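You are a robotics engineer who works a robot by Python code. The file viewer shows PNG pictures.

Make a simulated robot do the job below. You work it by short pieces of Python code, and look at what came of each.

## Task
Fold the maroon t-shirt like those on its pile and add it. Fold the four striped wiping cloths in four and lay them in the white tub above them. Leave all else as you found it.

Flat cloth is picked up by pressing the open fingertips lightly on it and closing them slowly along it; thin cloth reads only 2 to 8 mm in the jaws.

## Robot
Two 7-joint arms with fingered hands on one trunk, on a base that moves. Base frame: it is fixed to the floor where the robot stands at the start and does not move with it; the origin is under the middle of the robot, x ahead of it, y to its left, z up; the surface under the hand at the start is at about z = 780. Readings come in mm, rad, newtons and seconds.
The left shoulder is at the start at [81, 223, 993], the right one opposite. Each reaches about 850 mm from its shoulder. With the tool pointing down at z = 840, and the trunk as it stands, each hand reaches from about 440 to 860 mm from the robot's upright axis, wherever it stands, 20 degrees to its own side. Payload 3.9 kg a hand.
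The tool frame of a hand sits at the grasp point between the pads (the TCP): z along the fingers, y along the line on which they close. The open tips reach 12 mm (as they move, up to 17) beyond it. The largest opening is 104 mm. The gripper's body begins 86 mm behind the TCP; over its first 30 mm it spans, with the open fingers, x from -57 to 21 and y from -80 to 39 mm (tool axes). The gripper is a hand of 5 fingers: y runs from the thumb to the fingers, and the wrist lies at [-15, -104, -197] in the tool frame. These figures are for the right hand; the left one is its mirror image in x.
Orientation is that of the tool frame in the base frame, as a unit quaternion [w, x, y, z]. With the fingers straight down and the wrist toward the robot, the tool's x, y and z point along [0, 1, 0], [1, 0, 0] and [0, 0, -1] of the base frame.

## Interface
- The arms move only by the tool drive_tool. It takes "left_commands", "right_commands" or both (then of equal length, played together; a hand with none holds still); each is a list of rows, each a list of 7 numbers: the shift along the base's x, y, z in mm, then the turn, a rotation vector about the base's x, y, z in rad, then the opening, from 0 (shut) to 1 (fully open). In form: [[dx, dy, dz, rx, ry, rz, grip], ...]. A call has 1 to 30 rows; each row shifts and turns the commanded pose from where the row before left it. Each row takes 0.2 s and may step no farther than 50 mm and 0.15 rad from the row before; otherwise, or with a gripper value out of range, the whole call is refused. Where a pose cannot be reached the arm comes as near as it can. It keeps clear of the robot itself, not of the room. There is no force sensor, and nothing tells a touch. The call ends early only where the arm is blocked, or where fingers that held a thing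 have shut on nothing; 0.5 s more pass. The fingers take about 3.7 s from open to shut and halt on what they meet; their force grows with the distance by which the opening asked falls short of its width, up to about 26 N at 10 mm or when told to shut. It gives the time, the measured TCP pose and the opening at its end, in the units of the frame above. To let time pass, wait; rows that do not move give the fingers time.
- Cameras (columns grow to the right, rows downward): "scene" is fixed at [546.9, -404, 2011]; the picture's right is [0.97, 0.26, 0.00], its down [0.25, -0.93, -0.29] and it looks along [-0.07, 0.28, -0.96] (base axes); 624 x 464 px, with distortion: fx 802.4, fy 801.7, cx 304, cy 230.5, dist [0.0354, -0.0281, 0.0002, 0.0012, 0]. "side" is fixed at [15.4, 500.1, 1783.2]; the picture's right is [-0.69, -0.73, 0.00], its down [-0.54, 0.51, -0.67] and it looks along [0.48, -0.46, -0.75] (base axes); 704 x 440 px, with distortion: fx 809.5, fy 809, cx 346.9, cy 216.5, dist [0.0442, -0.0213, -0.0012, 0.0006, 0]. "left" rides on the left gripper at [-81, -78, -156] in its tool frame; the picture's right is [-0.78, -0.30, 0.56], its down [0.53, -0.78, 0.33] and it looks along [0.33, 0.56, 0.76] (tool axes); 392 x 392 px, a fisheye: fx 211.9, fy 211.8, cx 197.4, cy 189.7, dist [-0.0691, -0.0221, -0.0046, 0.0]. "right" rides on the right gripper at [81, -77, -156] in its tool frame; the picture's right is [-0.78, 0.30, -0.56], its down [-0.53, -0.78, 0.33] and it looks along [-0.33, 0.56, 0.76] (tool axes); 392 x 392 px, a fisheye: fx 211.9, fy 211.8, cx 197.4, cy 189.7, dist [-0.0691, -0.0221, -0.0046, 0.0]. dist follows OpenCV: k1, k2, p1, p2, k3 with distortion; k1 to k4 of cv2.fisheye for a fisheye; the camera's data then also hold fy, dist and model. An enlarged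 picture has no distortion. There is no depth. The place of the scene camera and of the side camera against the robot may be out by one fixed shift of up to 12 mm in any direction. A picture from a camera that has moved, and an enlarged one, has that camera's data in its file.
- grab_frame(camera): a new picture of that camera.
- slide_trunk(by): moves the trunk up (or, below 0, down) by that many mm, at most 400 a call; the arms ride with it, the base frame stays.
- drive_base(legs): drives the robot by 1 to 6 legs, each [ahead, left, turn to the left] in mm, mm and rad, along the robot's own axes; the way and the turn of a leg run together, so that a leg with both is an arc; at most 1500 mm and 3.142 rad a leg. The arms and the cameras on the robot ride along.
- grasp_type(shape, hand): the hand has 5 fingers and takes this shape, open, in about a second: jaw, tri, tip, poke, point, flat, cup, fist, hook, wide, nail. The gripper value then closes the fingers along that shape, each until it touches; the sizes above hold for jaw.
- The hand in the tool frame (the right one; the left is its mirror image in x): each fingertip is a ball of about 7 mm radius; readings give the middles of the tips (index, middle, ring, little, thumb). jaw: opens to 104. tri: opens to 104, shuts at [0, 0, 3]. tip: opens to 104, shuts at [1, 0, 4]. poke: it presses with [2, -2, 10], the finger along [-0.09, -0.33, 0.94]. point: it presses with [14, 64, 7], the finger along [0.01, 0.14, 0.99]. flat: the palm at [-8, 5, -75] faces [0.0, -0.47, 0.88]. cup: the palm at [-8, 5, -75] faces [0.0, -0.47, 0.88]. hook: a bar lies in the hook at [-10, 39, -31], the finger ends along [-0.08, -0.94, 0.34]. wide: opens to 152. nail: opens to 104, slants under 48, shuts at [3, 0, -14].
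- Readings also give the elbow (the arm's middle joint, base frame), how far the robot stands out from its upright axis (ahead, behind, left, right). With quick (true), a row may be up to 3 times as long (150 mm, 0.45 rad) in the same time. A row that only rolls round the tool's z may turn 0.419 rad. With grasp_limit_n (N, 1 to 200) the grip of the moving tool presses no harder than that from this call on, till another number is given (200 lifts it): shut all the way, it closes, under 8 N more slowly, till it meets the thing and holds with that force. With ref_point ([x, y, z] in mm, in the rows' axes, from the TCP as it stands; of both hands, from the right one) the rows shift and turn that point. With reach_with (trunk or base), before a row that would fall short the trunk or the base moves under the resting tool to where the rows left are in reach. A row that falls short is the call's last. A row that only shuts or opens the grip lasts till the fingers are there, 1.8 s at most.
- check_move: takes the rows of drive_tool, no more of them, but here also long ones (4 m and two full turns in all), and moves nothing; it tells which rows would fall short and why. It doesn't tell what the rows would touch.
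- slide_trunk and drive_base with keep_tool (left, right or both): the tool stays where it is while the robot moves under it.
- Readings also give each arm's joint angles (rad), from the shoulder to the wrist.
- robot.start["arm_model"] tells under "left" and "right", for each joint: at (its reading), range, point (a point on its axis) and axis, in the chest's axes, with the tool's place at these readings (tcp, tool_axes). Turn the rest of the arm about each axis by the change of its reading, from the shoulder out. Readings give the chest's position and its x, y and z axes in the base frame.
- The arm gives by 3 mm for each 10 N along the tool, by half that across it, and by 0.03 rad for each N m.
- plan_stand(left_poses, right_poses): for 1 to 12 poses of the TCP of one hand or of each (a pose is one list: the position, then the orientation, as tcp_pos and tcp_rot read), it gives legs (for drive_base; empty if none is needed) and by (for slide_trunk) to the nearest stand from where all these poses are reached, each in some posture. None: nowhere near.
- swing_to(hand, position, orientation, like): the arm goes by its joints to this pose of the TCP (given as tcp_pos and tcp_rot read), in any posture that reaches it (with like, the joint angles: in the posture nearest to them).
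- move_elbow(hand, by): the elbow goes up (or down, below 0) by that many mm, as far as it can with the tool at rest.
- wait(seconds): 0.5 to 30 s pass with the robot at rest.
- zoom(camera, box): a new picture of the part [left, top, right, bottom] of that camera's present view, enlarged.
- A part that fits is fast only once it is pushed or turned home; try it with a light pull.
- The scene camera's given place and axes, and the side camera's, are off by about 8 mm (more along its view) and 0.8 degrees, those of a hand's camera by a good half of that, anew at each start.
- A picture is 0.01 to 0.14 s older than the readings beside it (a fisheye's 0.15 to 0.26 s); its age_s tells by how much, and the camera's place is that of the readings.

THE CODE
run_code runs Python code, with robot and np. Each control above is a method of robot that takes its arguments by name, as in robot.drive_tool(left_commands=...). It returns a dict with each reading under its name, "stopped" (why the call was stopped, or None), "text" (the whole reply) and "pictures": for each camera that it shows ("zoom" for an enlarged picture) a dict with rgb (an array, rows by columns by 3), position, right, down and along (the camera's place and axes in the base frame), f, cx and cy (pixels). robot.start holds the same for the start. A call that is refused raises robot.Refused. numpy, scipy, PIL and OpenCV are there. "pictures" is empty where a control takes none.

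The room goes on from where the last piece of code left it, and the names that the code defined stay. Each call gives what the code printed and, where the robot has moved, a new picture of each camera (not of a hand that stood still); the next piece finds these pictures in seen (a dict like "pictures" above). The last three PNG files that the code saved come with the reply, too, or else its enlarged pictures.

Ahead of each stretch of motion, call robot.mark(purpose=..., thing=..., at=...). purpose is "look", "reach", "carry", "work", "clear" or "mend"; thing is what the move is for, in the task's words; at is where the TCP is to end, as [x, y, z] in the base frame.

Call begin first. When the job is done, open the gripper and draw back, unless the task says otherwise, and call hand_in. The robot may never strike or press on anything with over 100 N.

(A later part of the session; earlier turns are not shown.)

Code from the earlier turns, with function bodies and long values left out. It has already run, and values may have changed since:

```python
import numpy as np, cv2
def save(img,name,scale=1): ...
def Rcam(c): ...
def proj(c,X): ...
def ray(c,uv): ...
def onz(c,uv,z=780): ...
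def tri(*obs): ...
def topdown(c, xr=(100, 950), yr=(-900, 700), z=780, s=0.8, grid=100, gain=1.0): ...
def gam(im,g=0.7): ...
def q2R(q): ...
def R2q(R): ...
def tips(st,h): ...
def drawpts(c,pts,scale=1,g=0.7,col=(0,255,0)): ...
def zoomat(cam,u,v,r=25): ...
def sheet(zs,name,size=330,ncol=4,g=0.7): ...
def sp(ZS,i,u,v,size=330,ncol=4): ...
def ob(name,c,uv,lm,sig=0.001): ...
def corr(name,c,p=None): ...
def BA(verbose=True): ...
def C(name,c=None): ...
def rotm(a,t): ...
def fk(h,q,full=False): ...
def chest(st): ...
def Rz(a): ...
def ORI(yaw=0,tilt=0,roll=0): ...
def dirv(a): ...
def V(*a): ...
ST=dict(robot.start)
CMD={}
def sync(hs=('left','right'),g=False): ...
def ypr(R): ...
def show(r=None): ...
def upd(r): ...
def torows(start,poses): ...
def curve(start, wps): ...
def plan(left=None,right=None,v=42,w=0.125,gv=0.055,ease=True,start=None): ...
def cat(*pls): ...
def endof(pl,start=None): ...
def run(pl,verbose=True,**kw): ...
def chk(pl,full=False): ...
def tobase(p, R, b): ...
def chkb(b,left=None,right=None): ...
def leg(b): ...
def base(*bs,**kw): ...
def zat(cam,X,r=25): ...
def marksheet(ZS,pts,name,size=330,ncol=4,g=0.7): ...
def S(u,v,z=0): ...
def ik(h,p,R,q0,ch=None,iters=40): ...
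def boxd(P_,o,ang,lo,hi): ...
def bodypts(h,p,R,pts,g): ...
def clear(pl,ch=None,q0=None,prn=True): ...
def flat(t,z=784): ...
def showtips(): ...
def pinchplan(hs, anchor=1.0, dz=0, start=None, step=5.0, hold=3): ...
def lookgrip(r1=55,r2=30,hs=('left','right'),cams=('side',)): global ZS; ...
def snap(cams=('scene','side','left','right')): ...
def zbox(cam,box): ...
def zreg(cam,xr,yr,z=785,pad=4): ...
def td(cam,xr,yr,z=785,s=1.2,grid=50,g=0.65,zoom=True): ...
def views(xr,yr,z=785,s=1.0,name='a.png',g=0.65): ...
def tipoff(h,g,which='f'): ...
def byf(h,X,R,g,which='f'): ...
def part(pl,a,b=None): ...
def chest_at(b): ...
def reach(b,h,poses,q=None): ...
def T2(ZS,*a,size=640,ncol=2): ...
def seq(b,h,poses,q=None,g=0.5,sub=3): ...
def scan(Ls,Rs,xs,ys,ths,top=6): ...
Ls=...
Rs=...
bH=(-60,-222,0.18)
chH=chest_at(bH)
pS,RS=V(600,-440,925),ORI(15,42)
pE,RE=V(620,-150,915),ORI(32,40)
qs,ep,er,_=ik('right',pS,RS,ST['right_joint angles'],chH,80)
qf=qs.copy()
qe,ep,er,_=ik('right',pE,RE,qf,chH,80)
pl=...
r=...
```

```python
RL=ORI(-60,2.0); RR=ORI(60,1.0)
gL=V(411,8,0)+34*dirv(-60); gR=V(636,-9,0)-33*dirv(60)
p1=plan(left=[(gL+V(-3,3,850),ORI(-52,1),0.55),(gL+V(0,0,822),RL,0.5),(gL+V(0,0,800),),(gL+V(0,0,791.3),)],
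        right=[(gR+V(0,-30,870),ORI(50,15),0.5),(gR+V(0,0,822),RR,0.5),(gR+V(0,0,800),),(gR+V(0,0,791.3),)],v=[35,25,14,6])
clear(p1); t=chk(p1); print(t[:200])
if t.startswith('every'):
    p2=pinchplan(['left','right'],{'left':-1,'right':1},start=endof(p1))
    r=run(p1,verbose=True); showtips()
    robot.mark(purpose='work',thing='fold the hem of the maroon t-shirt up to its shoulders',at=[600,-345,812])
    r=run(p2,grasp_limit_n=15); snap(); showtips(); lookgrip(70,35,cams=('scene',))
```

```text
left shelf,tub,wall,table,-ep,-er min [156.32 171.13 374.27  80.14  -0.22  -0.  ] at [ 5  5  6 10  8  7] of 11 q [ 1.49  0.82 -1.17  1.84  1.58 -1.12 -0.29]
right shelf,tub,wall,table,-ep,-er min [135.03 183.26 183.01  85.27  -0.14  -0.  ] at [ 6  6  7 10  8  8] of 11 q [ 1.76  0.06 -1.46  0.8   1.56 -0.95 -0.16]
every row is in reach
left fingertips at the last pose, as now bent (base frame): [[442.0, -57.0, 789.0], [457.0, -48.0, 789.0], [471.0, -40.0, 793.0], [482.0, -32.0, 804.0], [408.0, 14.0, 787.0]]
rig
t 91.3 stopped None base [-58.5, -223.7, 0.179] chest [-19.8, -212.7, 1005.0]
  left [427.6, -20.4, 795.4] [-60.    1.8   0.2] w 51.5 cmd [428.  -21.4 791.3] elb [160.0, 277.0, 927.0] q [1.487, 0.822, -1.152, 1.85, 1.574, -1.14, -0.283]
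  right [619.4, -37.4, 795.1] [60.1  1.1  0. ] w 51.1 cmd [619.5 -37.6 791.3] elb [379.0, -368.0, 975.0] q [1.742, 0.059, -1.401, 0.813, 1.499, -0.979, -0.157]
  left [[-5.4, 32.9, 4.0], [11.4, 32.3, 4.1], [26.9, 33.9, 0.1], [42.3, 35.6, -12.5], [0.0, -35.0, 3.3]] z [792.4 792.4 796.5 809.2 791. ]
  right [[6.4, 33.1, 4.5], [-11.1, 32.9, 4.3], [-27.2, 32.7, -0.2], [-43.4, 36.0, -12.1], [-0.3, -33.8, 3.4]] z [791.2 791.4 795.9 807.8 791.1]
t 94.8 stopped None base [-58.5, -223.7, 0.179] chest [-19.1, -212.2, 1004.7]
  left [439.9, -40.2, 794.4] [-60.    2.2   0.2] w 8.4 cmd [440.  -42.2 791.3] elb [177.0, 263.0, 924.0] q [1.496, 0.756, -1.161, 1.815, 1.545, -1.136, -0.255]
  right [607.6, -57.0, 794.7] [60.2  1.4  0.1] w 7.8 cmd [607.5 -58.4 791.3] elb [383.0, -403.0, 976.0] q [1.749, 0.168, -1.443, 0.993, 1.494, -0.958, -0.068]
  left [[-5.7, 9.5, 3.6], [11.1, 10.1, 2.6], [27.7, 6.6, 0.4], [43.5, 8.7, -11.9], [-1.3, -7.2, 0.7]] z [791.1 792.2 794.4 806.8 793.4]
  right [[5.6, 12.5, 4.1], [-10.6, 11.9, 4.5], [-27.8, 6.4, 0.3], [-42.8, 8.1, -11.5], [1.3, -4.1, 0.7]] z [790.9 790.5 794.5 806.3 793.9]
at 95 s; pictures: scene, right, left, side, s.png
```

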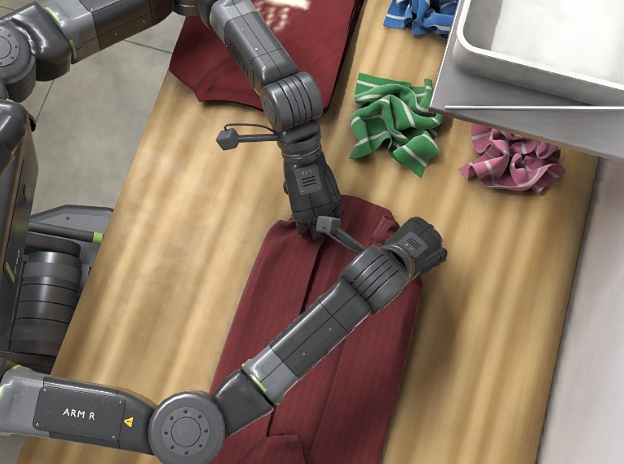

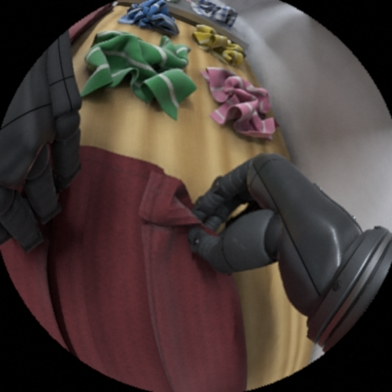

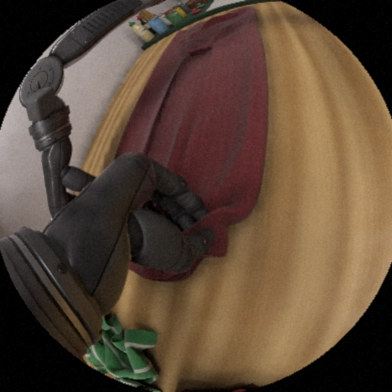

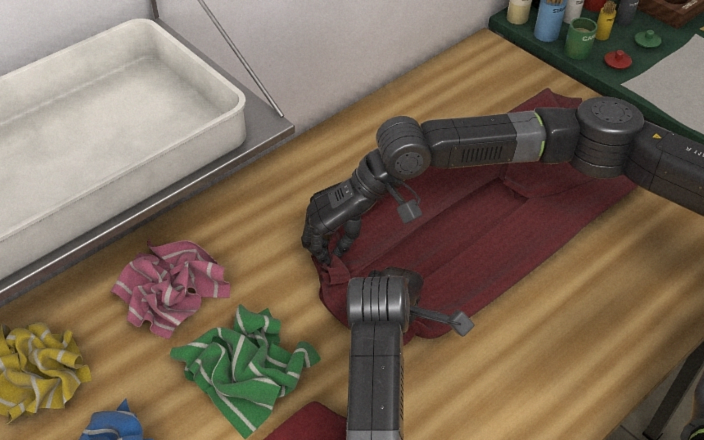

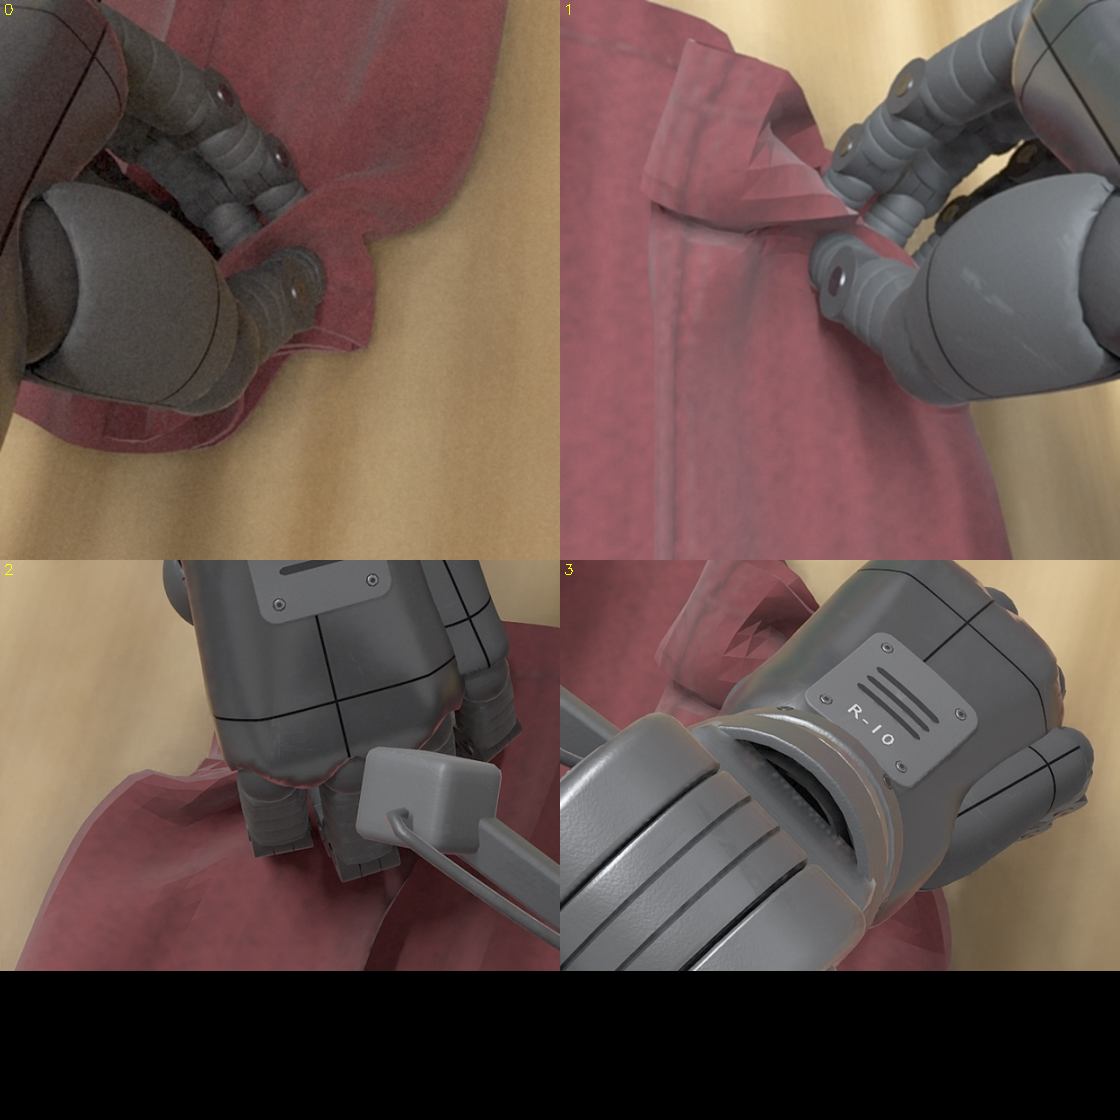

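```python
pl=plan(left=[(V(436,-52,840),ORI(-58,2)),(V(434,-66,930),ORI(-52,6))],right=[(V(609,-66,840),ORI(58,2)),(V(610,-76,930),ORI(52,6))],v=[18,30])
clear(pl); r=run(pl); snap()
a=zbox('side',[230,60,620,400]); save(gam(a['rgb'],0.6),'a.png',1.5)
lookgrip(90,60)
```

```text
left shelf,tub,wall,table,-ep,-er min [141.8  157.   369.51  78.31  -0.02  -0.  ] at [4 5 0 0 0 0] of 7 q [ 1.73  0.7  -1.07  1.85  1.59 -1.27  0.06]
right shelf,tub,wall,table,-ep,-er min [119.92 164.01 199.03  91.4   -0.29  -0.  ] at [6 6 3 0 2 6] of 7 q [ 1.95  0.24 -1.39  1.1   1.49 -1.07  0.15]
t 97.0 stopped None base [-58.5, -223.7, 0.179] chest [-17.4, -212.4, 1004.3]
  left [434.0, -64.7, 930.0] [-52.3   6.1  -0. ] w 7.1 cmd [434. -66. 930.] elb [197.0, 257.0, 987.0] q [1.751, 0.716, -1.08, 1.866, 1.604, -1.262, 0.063]
  right [610.2, -76.5, 930.0] [52.3  5.8  0. ] w 3.7 cmd [610. -76. 930.] elb [381.0, -430.0, 1042.0] q [1.953, 0.248, -1.386, 1.114, 1.478, -1.082, 0.161]
at 97 s; pictures: scene, right, left, side, a.png, s.png
```

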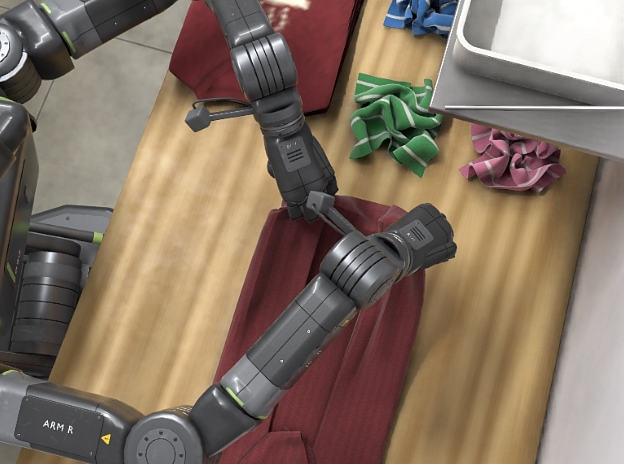

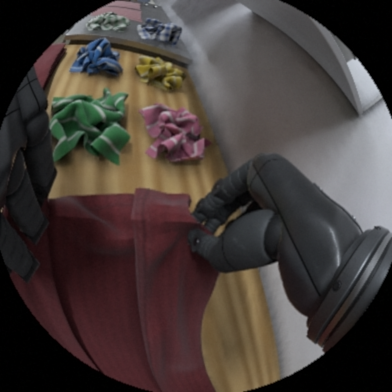

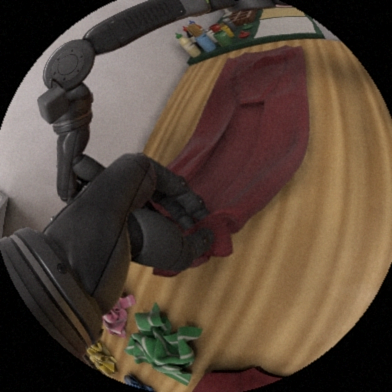

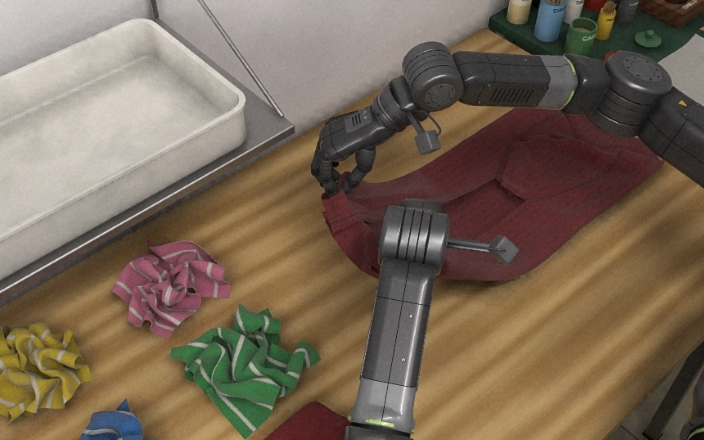

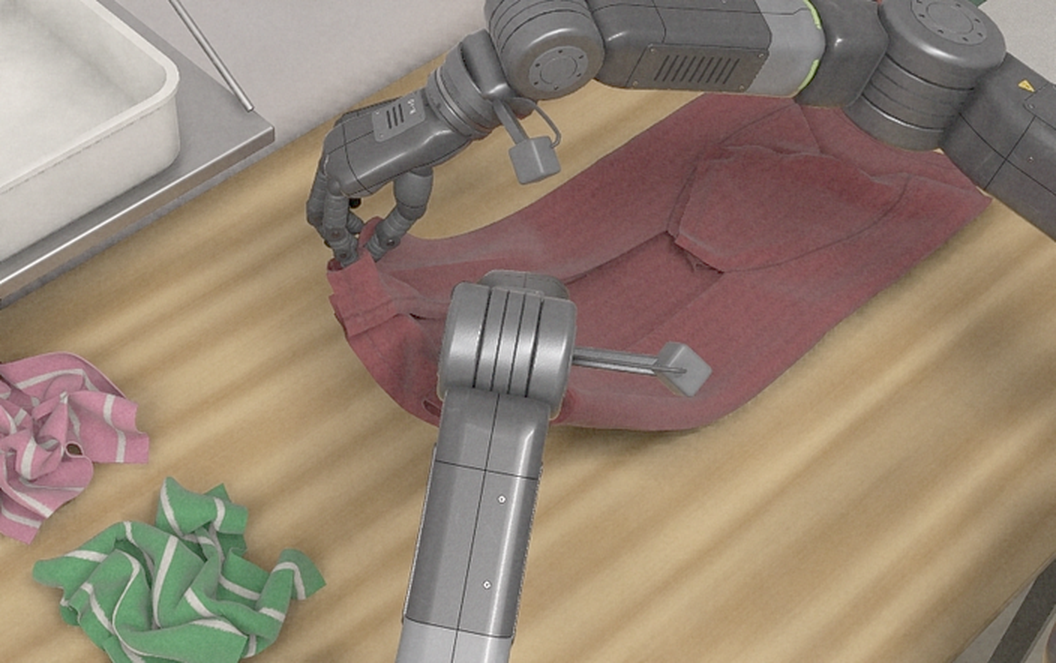

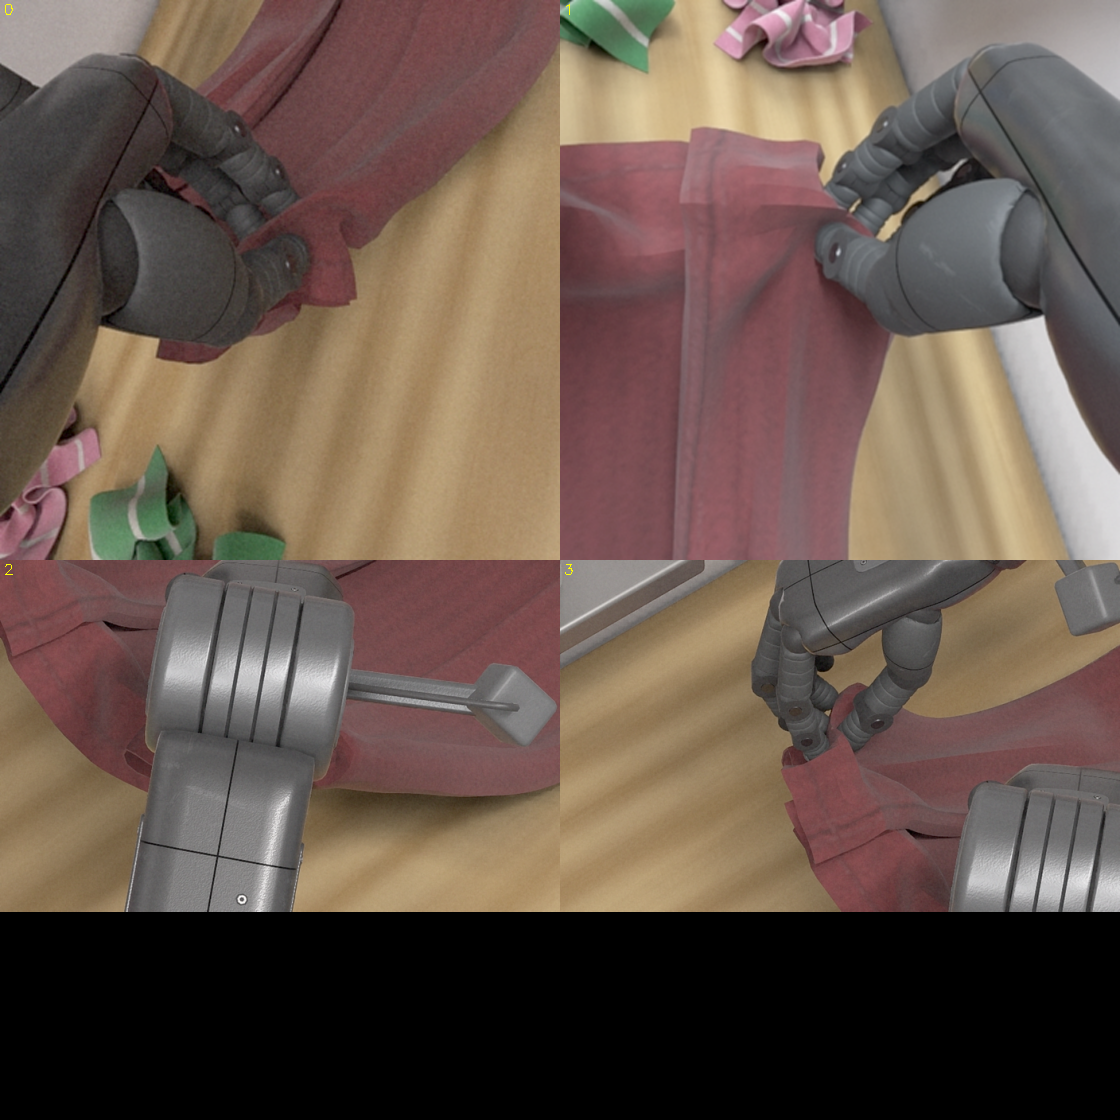

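```python
pl=plan(left=[(V(426,-64,1010),ORI(-48,12)),(V(424,-68,1105),ORI(-42,22))],right=[(V(614,-73,1010),ORI(48,12)),(V(615,-77,1105),ORI(42,22))],v=30)
clear(pl); t=chk(pl); print(t[:150])
if t.startswith('every'):
    r=run(pl); snap(); views((300,750),(-720,80),s=0.9)
    a=zbox('side',[230,30,660,400]); save(gam(a['rgb'],0.6),'b.png',1.5)
```

```text
left shelf,tub,wall,table,-ep,-er min [125.38 158.86 379.49 145.2   -0.23  -0.  ] at [4 3 0 0 6 6] of 7 q [ 1.99  0.71 -0.92  1.83  1.62 -1.28  0.32]
right shelf,tub,wall,table,-ep,-er min [ 74.59 122.21 199.41 176.5   -0.17  -0.  ] at [4 4 1 0 6 6] of 7 q [ 2.18  0.26 -1.32  1.12  1.38 -1.06  0.4 ]
every row is in reach
left fingertips at the last pose, as now bent (base frame): [[429.0, -80.0, 1105.0], [439.0, -66.0, 1105.0], [447.0, -51.0, 1106
t 99.4 stopped None base [-58.5, -223.7, 0.179] chest [-17.7, -212.4, 1003.9]
  left [423.7, -67.3, 1105.1] [-42.   21.9  -0. ] w 6.2 cmd [ 424.  -68. 1105.] elb [190.0, 256.0, 1054.0] q [2.0, 0.712, -0.918, 1.829, 1.623, -1.283, 0.319]
  right [614.9, -76.7, 1104.6] [41.8 22.   0.2] w 3.7 cmd [ 615.  -77. 1105.] elb [361.0, -441.0, 1116.0] q [2.192, 0.267, -1.333, 1.131, 1.386, -1.056, 0.417]
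at 100 s; pictures: scene, right, left, side, a.png, b.png
```

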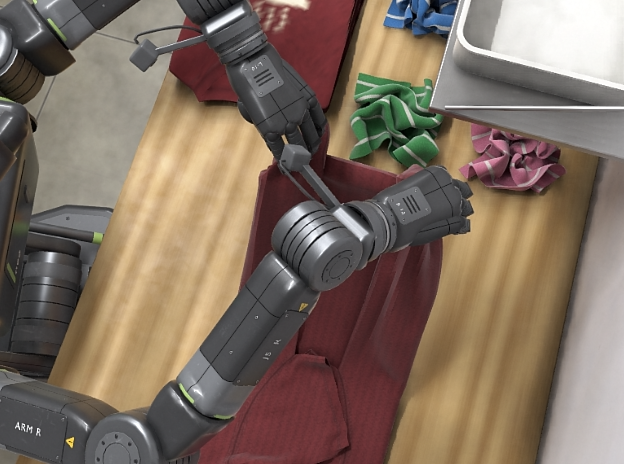

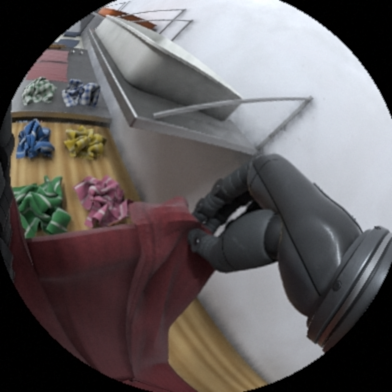

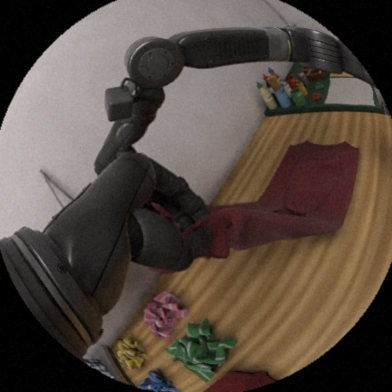

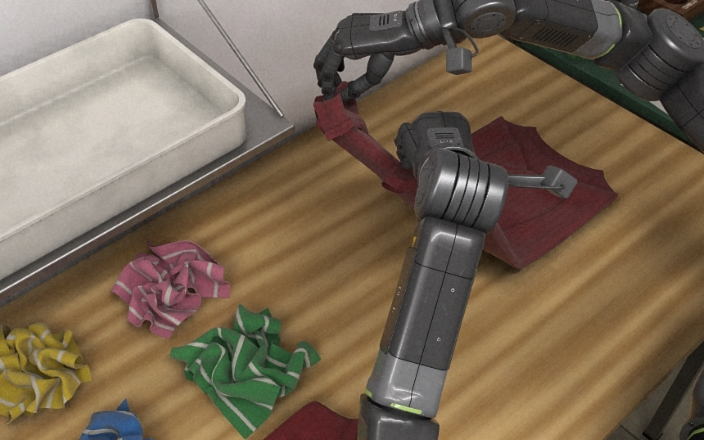

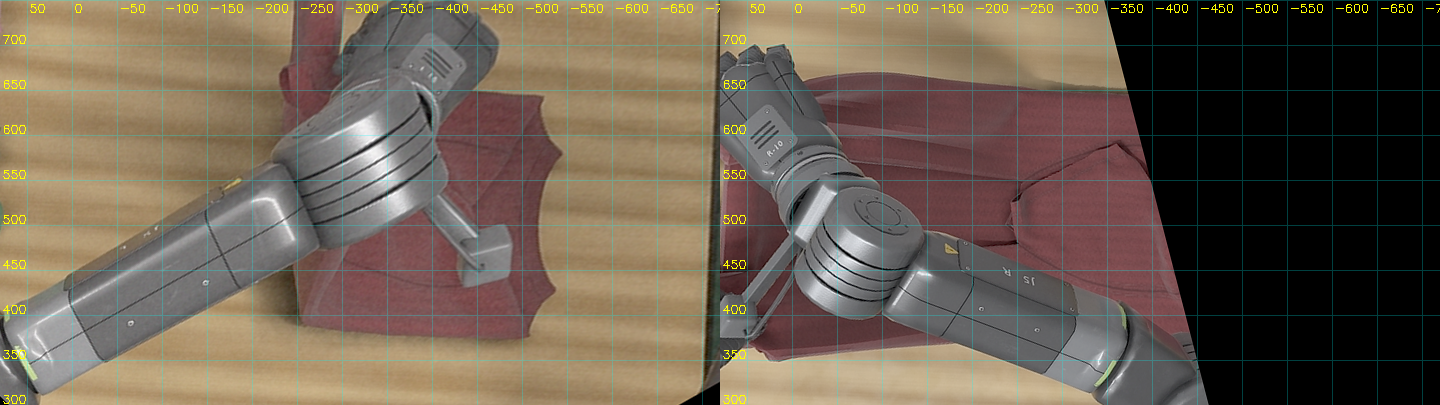

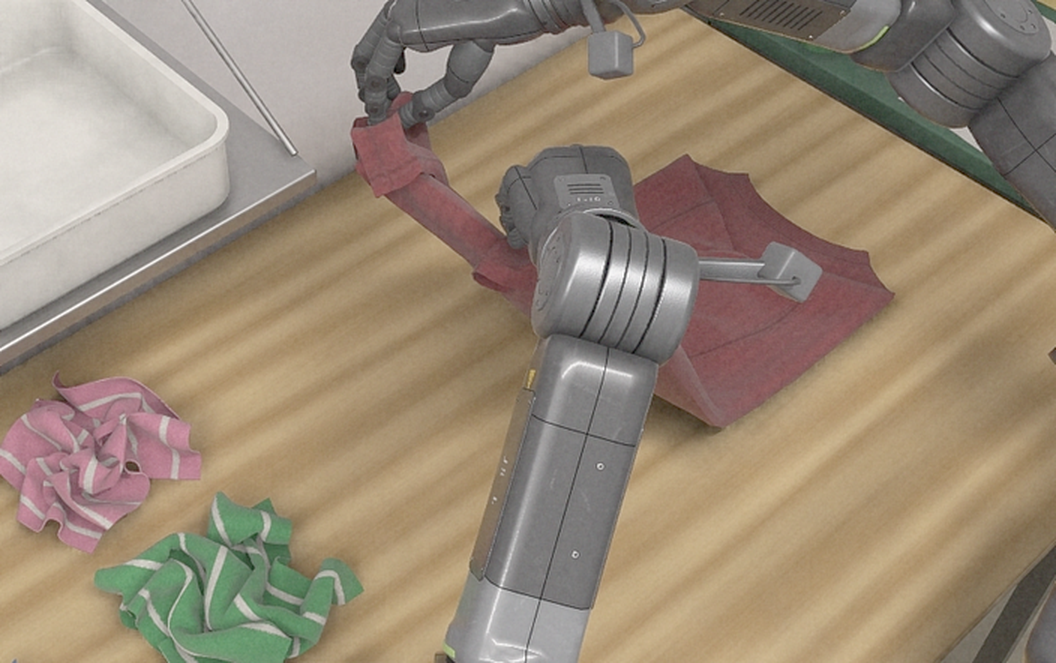

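```python
pl=plan(left=[(V(423,-190,1062),ORI(-42,16)),(V(423,-335,940),ORI(-42,8)),(V(423,-452,822),ORI(-42,2))],right=[(V(611,-199,1062),ORI(42,16)),(V(607,-344,940),ORI(42,8)),(V(603,-461,822),ORI(42,2))],v=34)
clear(pl); t=chk(pl); print(t[:400])
yc=-470
for yl,yr in[(-90,-70),(-80,-60),(-70,-50)]:
    print('pick',yl,yr)
    scan([((612,yc+90,830),ORI(yl,-10)),((612,yc,795),ORI(yl,2)),((590,yc+120,960),ORI(yl,15))],[((405,yc+90,830),ORI(yr,-10)),((405,yc,795),ORI(yr,2)),((380,yc+120,960),ORI(yr,15))],(-50,-80,-120),[yc+d for d in(120,160,200,240,280)],(-0.1,-0.25,-0.4,-0.55),3)
```

```text
left shelf,tub,wall,table,-ep,-er min [137.99 173.61 374.2  114.91  -0.01  -0.  ] at [ 0  0 15 15 14 14] of 16 q [ 1.84 -0.37 -1.53  1.26  1.1  -1.12  0.83]
right shelf,tub,wall,table,-ep,-er min [ 96.01 140.55 192.94 114.91  -0.23  -0.  ] at [ 0  0 15 15 15 15] of 16 q [ 1.73  1.14 -1.38  1.5   1.67 -1.01 -0.24]
every row is in reach
left fingertips at the last pose, as now bent (base frame): [[427.0, -464.0, 818.0], [438.0, -450.0, 819.0], [446.0, -435.0, 821.0], [457.0, -424.0, 834.0], [418.0, -448.0, 821.0]]
right fingertips at the last pose, as now bent (base frame): [[608.0, -450.0, 818.0], [617.0, -464.0, 818.0], [624.0, -480.0, 821.0], [635.0, -489.0, 834.0], [599.0, -465.0, 821.0]]
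pick -90 -70
   ((-50, -350, -0.1), (0.07, 4, 0, 140), (0.0, 6, 0, 267))
   ((-50, -310, -0.25), (0.32, 4, 0, 126), (0.0, 6, 0, 267))
   ((-50, -270, -0.25), (0.1, 4, 0, 119), (0.0, 6, 0, 267))
pick -80 -60
   ((-80, -190, -0.55), (0.35, 4, 0, 104), (0.04, 6, 0, 279))
   ((-120, -230, -0.55), (0.2, 4, 0, 128), (0.04, 2, 0, 279))
   ((-80, -230, -0.55), (0.53, 4, 0, 111), (0.03, 6, 0, 279))
pick -70 -50
   ((-120, -190, -0.55), (0.14, 4, 0, 127), (0.18, 6, 0, 296))
   ((-120, -230, -0.55), (0.37, 4, 0, 133), (0.12, 2, 0, 296))
   ((-80, -190, -0.55), (0.48, 4, 0, 107), (0.11, 6, 0, 296))
at 100 s; pictures: scene, side
```

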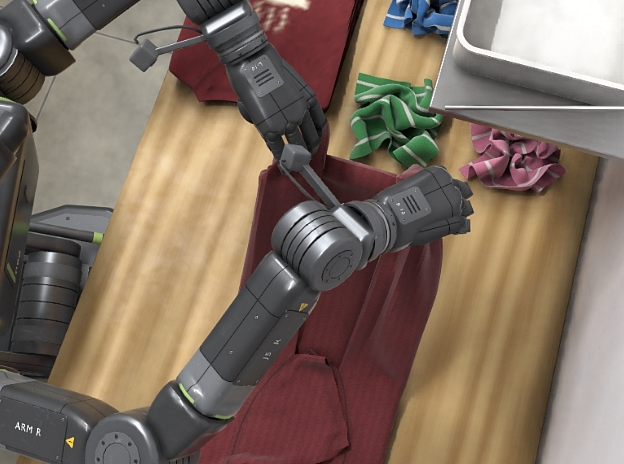

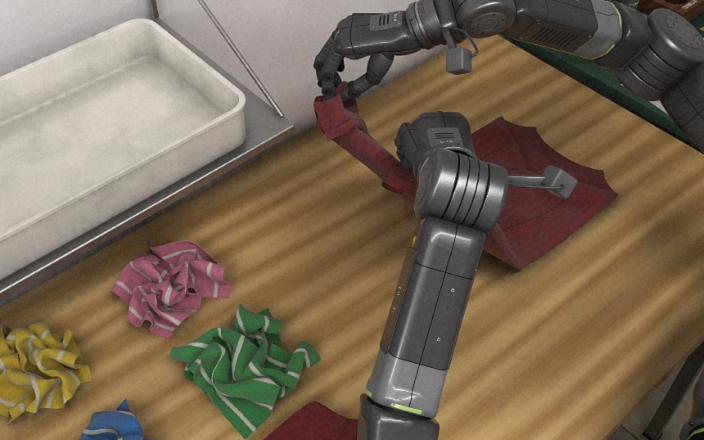

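```python
r=run(pl); snap(); views((300,750),(-650,-100),s=1.2)
a=zbox('side',[380,60,660,330]); save(gam(a['rgb'],0.6),'b.png',1.5)
lookgrip(100,60)
```

```text
t 104.4 stopped None base [-58.5, -223.7, 0.179] chest [-18.1, -216.1, 1004.9]
  left [422.7, -452.6, 821.6] [-42.2   2.1  -0.1] w 5.3 cmd [ 423. -452.  822.] elb [295.0, -65.0, 1024.1] q [1.913, -0.356, -1.595, 1.288, 1.168, -1.051, 0.873]
  right [602.3, -461.8, 821.8] [41.9  2.   0. ] w 3.7 cmd [ 603. -461.  822.] elb [260.0, -684.0, 983.0] q [1.702, 1.138, -1.34, 1.515, 1.649, -1.025, -0.218]
at 105 s; pictures: scene, right, left, side, a.png, b.png, s.png
```

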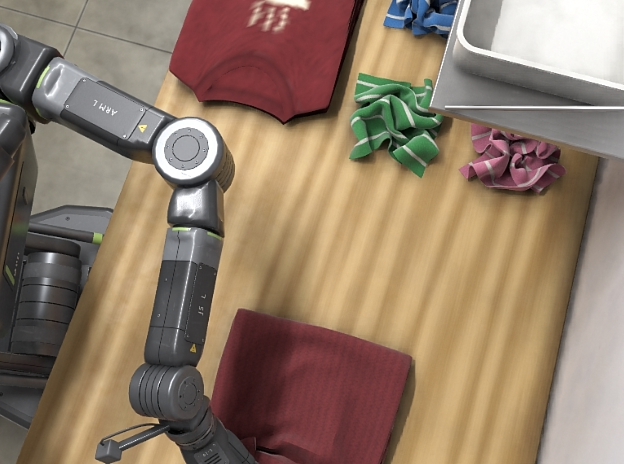

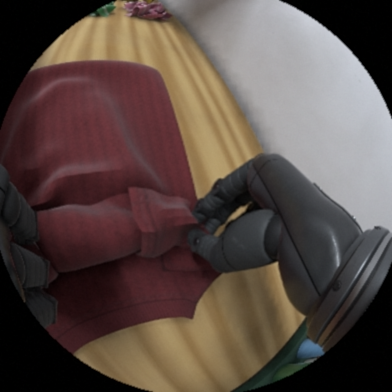

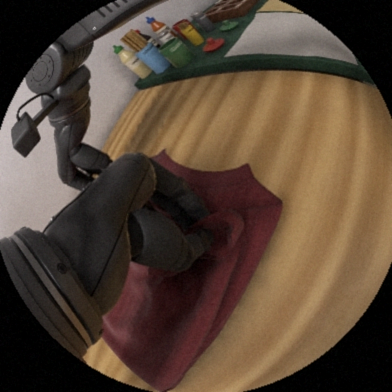

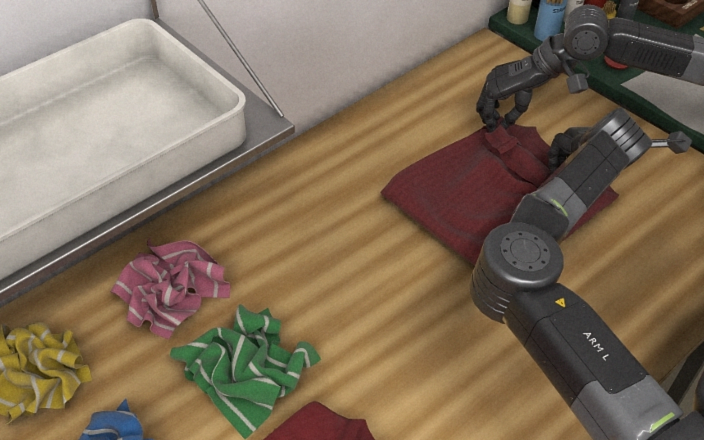

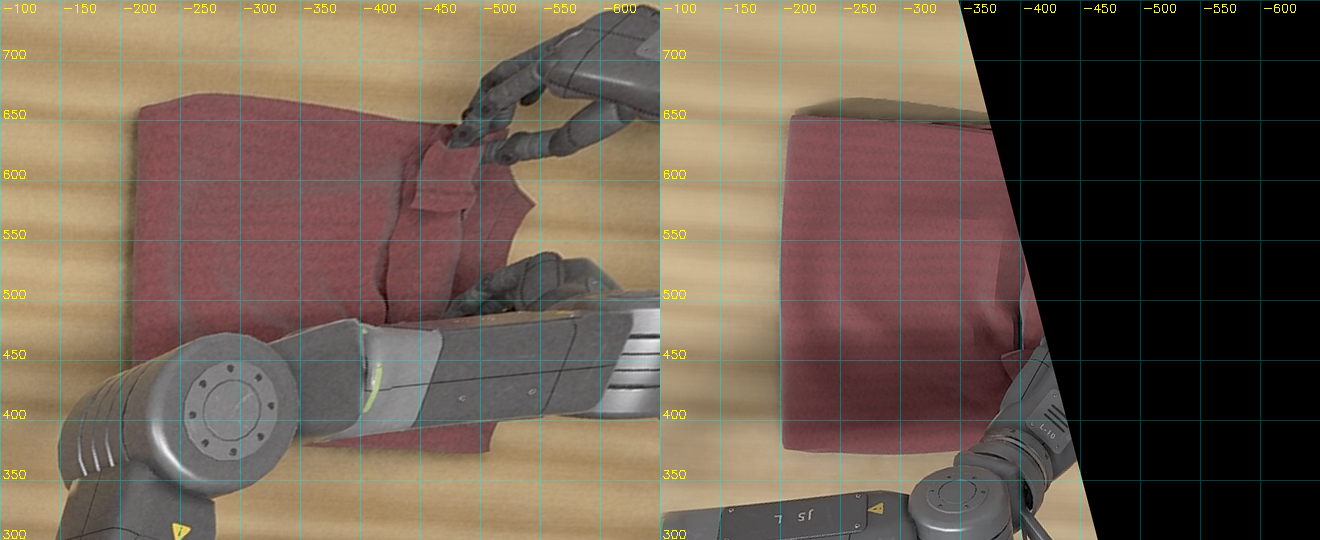

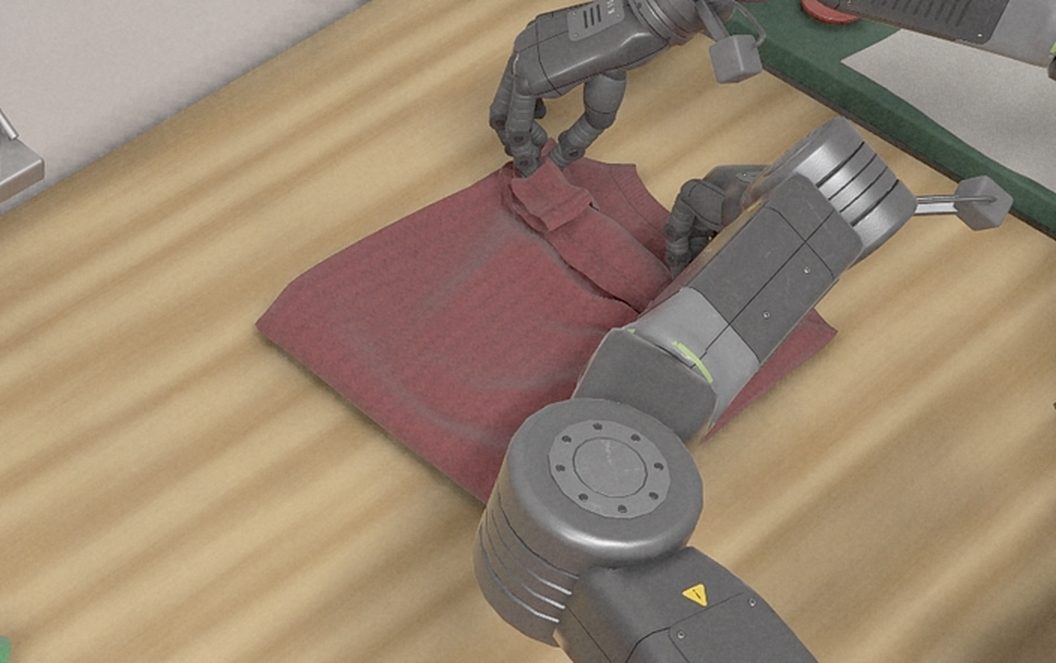

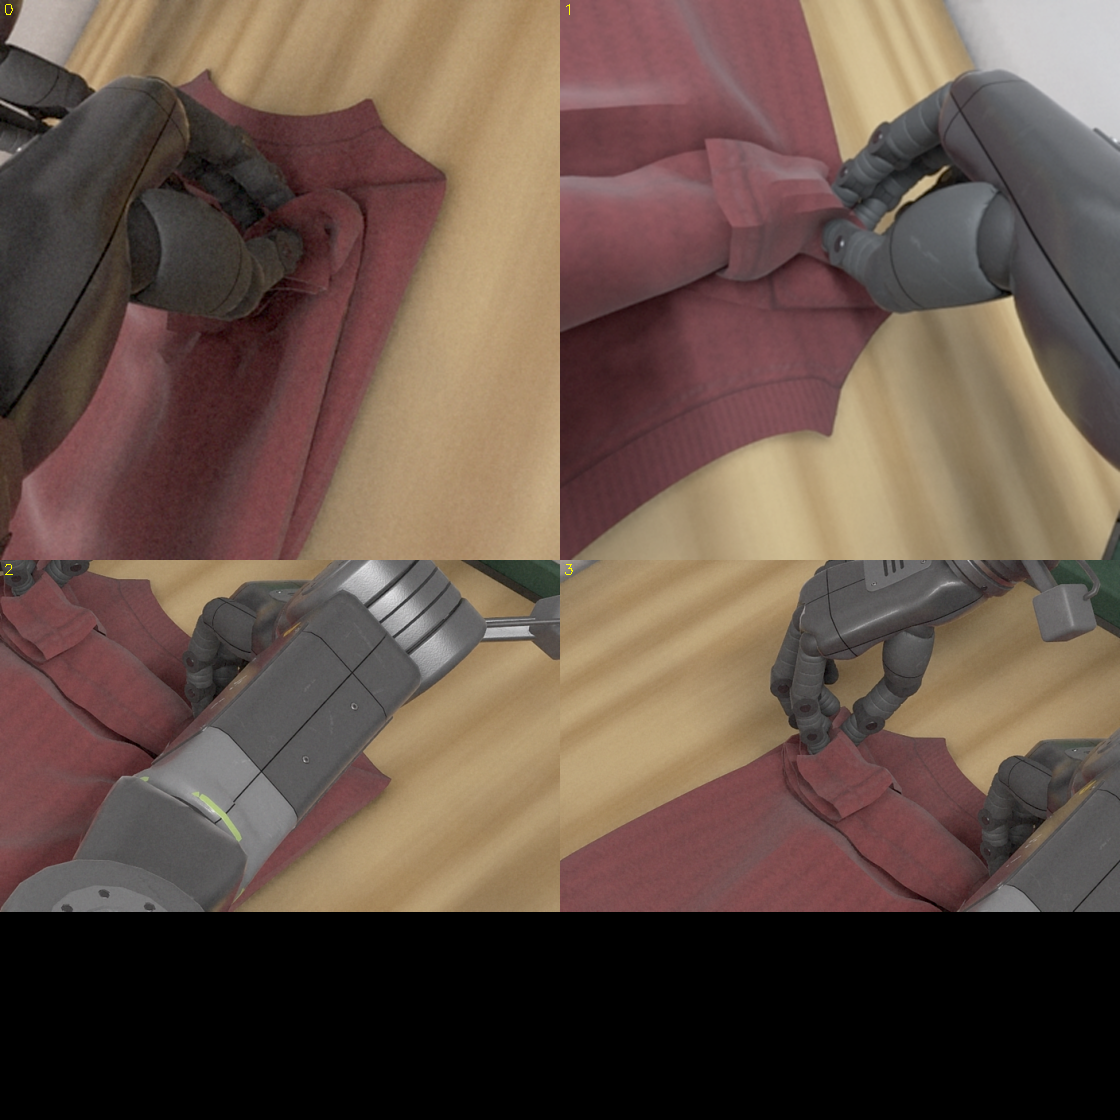

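```python
def selfgap(pl,ch=None,q0=None):
    q={h:(ST[h+'_joint angles'] if q0 is None else q0[h]) for h in('left','right')}; N=len(next(iter(pl.values()))); out=[]
    for i in range(N):
        B={}
        for h in q:
            p,R,g=pl[h][i] if h in pl else CMD[h]
            q[h],ep,er,pts=ik(h,p,R,q[h],ch); B[h]=bodypts(h,p,R,pts,g)
        D=np.linalg.norm(B['left'][0][:,None]-B['right'][0][None],axis=2)-B['left'][1][:,None]-B['right'][1][None]; out.append(D.min())
    return np.round(out)
print('lay-down')
Ls=[((183,450,1120),ORI(95,25)),((183,330,970),ORI(95,18)),((183,205,835),ORI(95,10)),((183,140,835),ORI(95,-12))]
Rs=[((397,450,1120),ORI(112,25)),((397,330,970),ORI(112,18)),((397,205,835),ORI(112,10)),((397,140,835),ORI(112,-12))]
scan(Ls,Rs,(-110,-150,-200),(-200,-130,-60,10,80),(0.7,0.9,1.1,1.3),8)
pl=plan(left=[(V(423,-452,826),None,0.3),(V(430,-440,880),ORI(-42,2),0.4),(V(560,-290,890),ORI(-55,0),0.45)],right=[(V(603,-461,826),None,0.3),(V(595,-475,880),ORI(35,2),0.4),(V(440,-460,890),ORI(-20,0),0.45)],v=[10,25,40])
clear(pl); print(selfgap(pl)); print(chk(pl)[:300])
```

```text
lay-down
   ((-110, 10, 0.7), (0.0, 7, 0, 289), (0.15, 4, 0, 47))
   ((-110, -60, 0.9), (0.0, 6, 0, 289), (0.05, 4, 0, 47))
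   ((-110, -60, 1.1), (0.0, 2, 11, 289), (0.47, 4, 0, 47))
   ((-110, -130, 1.1), (0.02, 6, 0, 289), (-0.25, 4, 0, 47))
   ((-110, 10, 0.9), (0.0, 6, 15, 289), (0.47, 4, 0, 47))
   ((-150, 10, 0.7), (0.0, 6, 0, 289), (-0.3, 4, 10, 47))
   ((-110, 80, 0.7), (0.0, 2, 31, 289), (0.49, 4, 0, 48))
   ((-110, -130, 1.3), (0.0, 2, 40, 289), (0.34, 4, 0, 48))
left shelf,tub,wall,table,-ep,-er min [163.84 206.28 232.34 114.94  -0.22  -0.  ] at [16 16 16  0  1  8] of 17 q [ 1.9  -0.1  -1.36  0.94  1.58 -1.14 -0.1 ]
right shelf,tub,wall,table,-ep,-er min [410.05 456.98 187.5  114.94  -0.23  -0.  ] at [16 16  5  0  1 12] of 17 q [ 1.95  1.26 -1.36  2.3   1.17 -1.76  1.45]
[40. 40. 40. 40. 40. 40. 40. 41. 38. 31. 23. 17. 21. 15. 10. 34. 54.]
every row is in reach
left fingertips at the last pose, as now bent (base frame): [[561.0, -301.0, 885.0], [574.0, -291.0, 887.0], [586.0, -278.0, 890.0], [599.0, -270.0, 902.0], [555.0, -284.0, 887.0]]
right fingertips at the last pose, as now bent (base frame): [[451.0, -458.0, 886.0], [444.0, -47
at 105 s; pictures: scene, side
```

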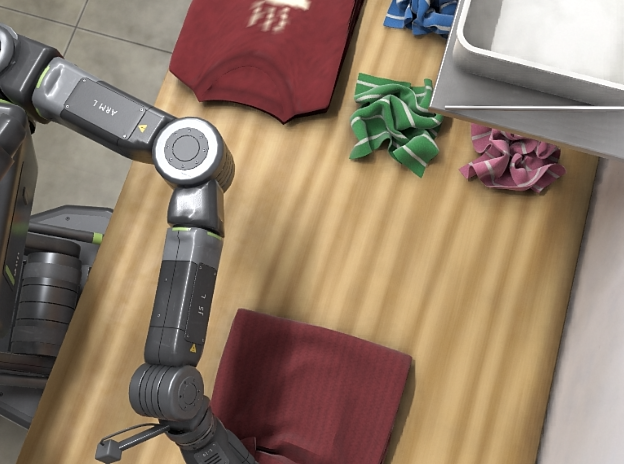

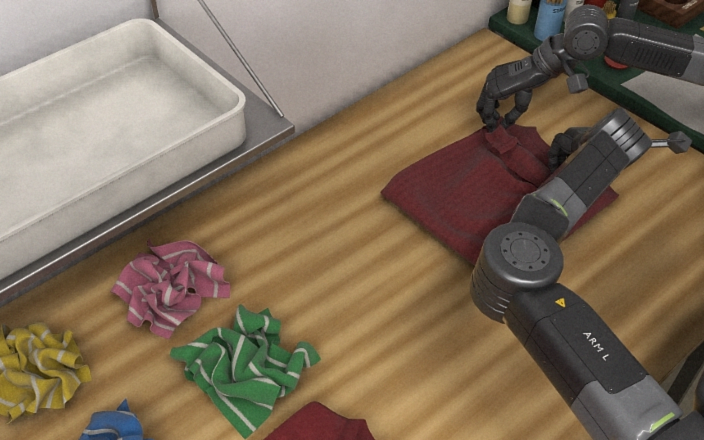

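```python
robot.mark(purpose='clear',thing='hem of the maroon t-shirt',at=[560,-280,890])
pl=plan(left=[(V(423,-450,826),None,0.3),(V(432,-420,885),ORI(-42,2),0.4),(V(490,-320,895),ORI(-48,0),0.45),(V(560,-280,890),ORI(-58,0),0.45)],
        right=[(V(603,-459,826),None,0.3),(V(597,-478,885),ORI(36,2),0.4),(V(530,-500,895),ORI(10,0),0.45),(V(440,-470,890),ORI(-22,0),0.45)],v=[10,28,40,40])
print(selfgap(pl)); t=chk(pl); print(t[:100])
B2=(-90,-228,-0.52)
if t.startswith('every'):
    r=run(pl)
    robot.mark(purpose='reach',thing='turned-back hem of the maroon t-shirt',at=[612,-380,830])
    r=base(B2,keep_tool='both')
    snap(); views((300,750),(-650,-100),s=1.2)
    a=zbox('side',[380,60,660,330]); save(gam(a['rgb'],0.6),'b.png',1.5)
```

```text
[40. 40. 40. 40. 40. 40. 42. 46. 47. 55. 76. 86. 81. 79. 77. 75. 74.]
every row is in reach
left fingertips at the last pose, as now bent (base frame): [[560.0, -291.0, 8
t 110.1 stopped None base [-58.5, -223.7, 0.179] chest [-18.1, -215.3, 1004.5]
  left [560.1, -280.3, 889.5] [-58.    0.2  -0.1] w 46.2 cmd [ 560. -280.  890.] elb [302.0, 30.0, 1042.0] q [1.953, -0.061, -1.471, 0.956, 1.738, -1.08, -0.18]
  right [439.4, -470.5, 889.7] [-22.2  -0.1  -0.1] w 46.5 cmd [ 440. -470.  890.] elb [216.0, -712.0, 1016.0] q [1.965, 1.293, -1.365, 2.306, 1.175, -1.778, 1.463]
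t 116.6 stopped None base [-93.6, -225.4, -0.531] chest [-54.3, -246.0, 1005.2]
  left [559.7, -282.9, 889.5] [-58.5  -0.1   0. ] w 46.2 cmd [ 559.7 -282.9  889.5] elb [378.0, 78.0, 1029.0] q [1.997, 1.058, -1.522, 1.679, 1.587, -1.126, 0.15]
  right [438.4, -473.2, 890.2] [-22.4  -0.1  -0.3] w 46.5 cmd [ 438.4 -473.2  890.2] elb [121.0, -657.0, 1041.0] q [1.946, 0.19, -1.442, 1.548, 1.086, -1.504, 1.213]
at 117 s; pictures: scene, right, left, side, a.png, b.png
```

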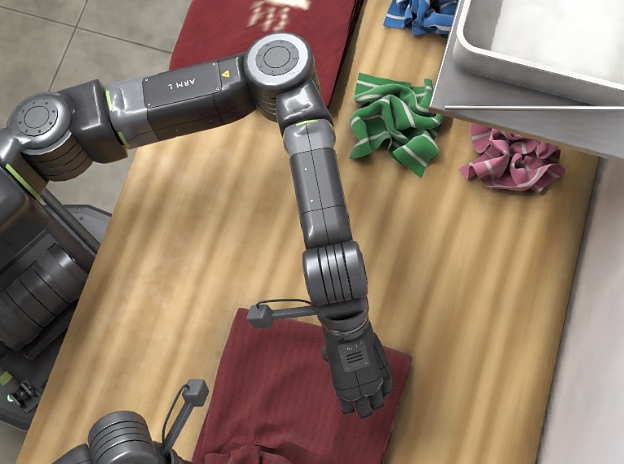

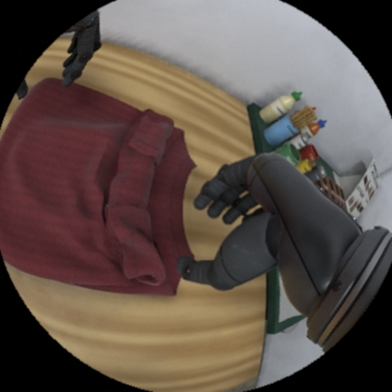

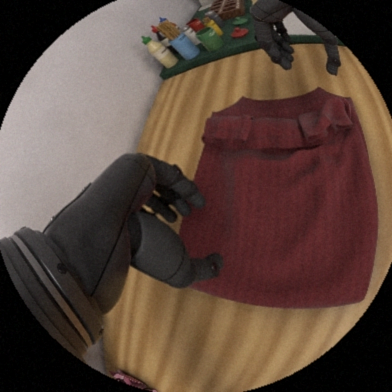

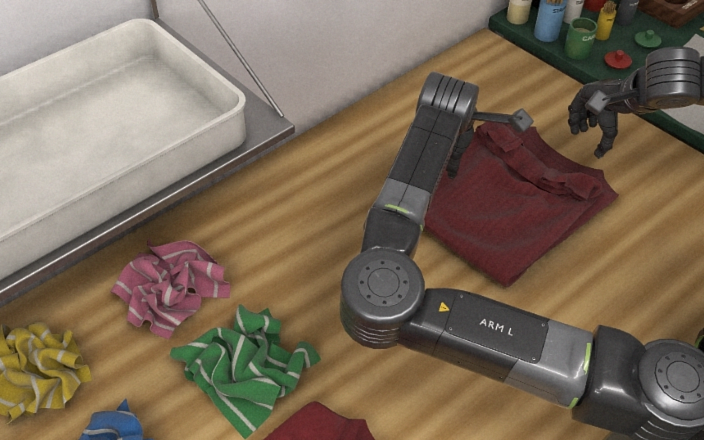

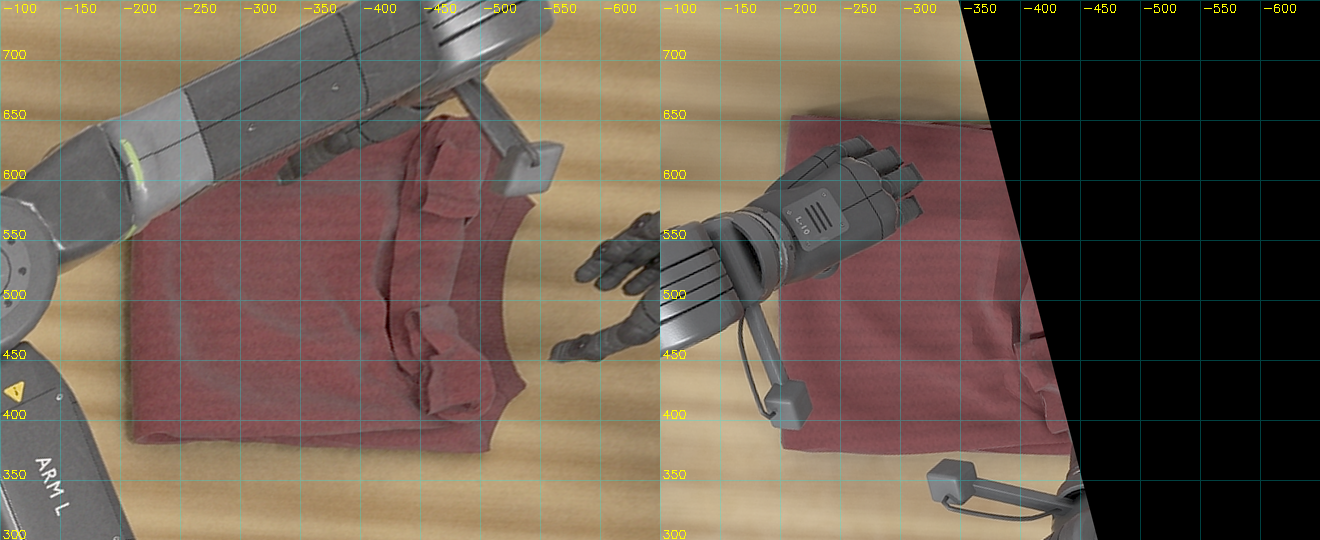

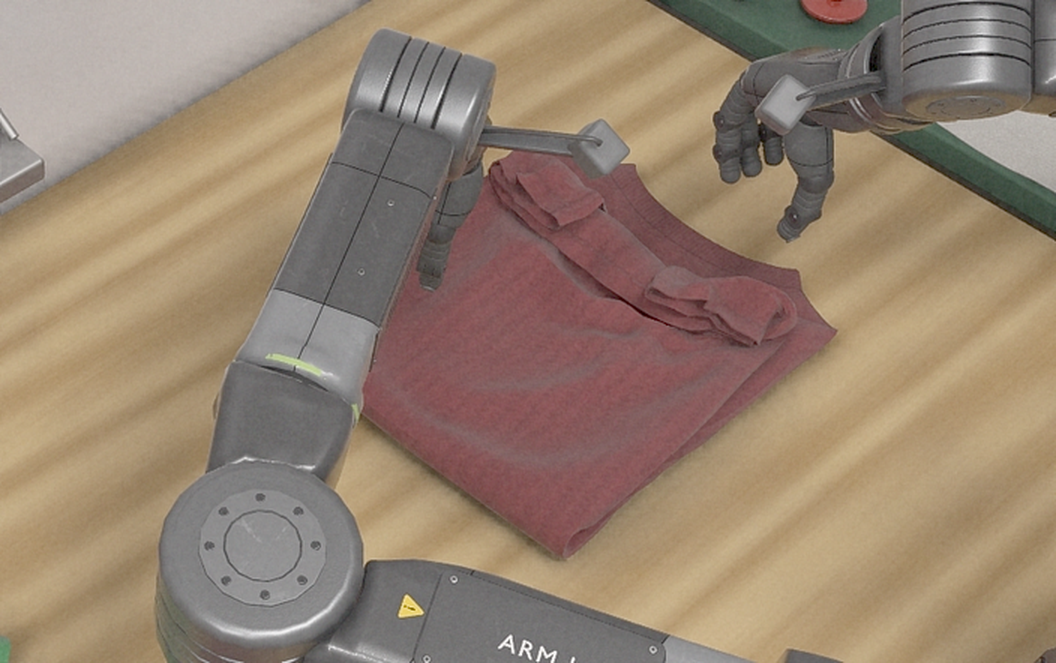

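```python
ZS=[zat('left',V(520,-440,810),80),zat('right',V(500,-440,810),85),zat('side',V(510,-440,810),62),zat('scene',V(470,-380,810),70)]
sheet(ZS,'s.png',size=700,ncol=2,g=0.6)
```

```text
at 117 s; pictures: s.png
```

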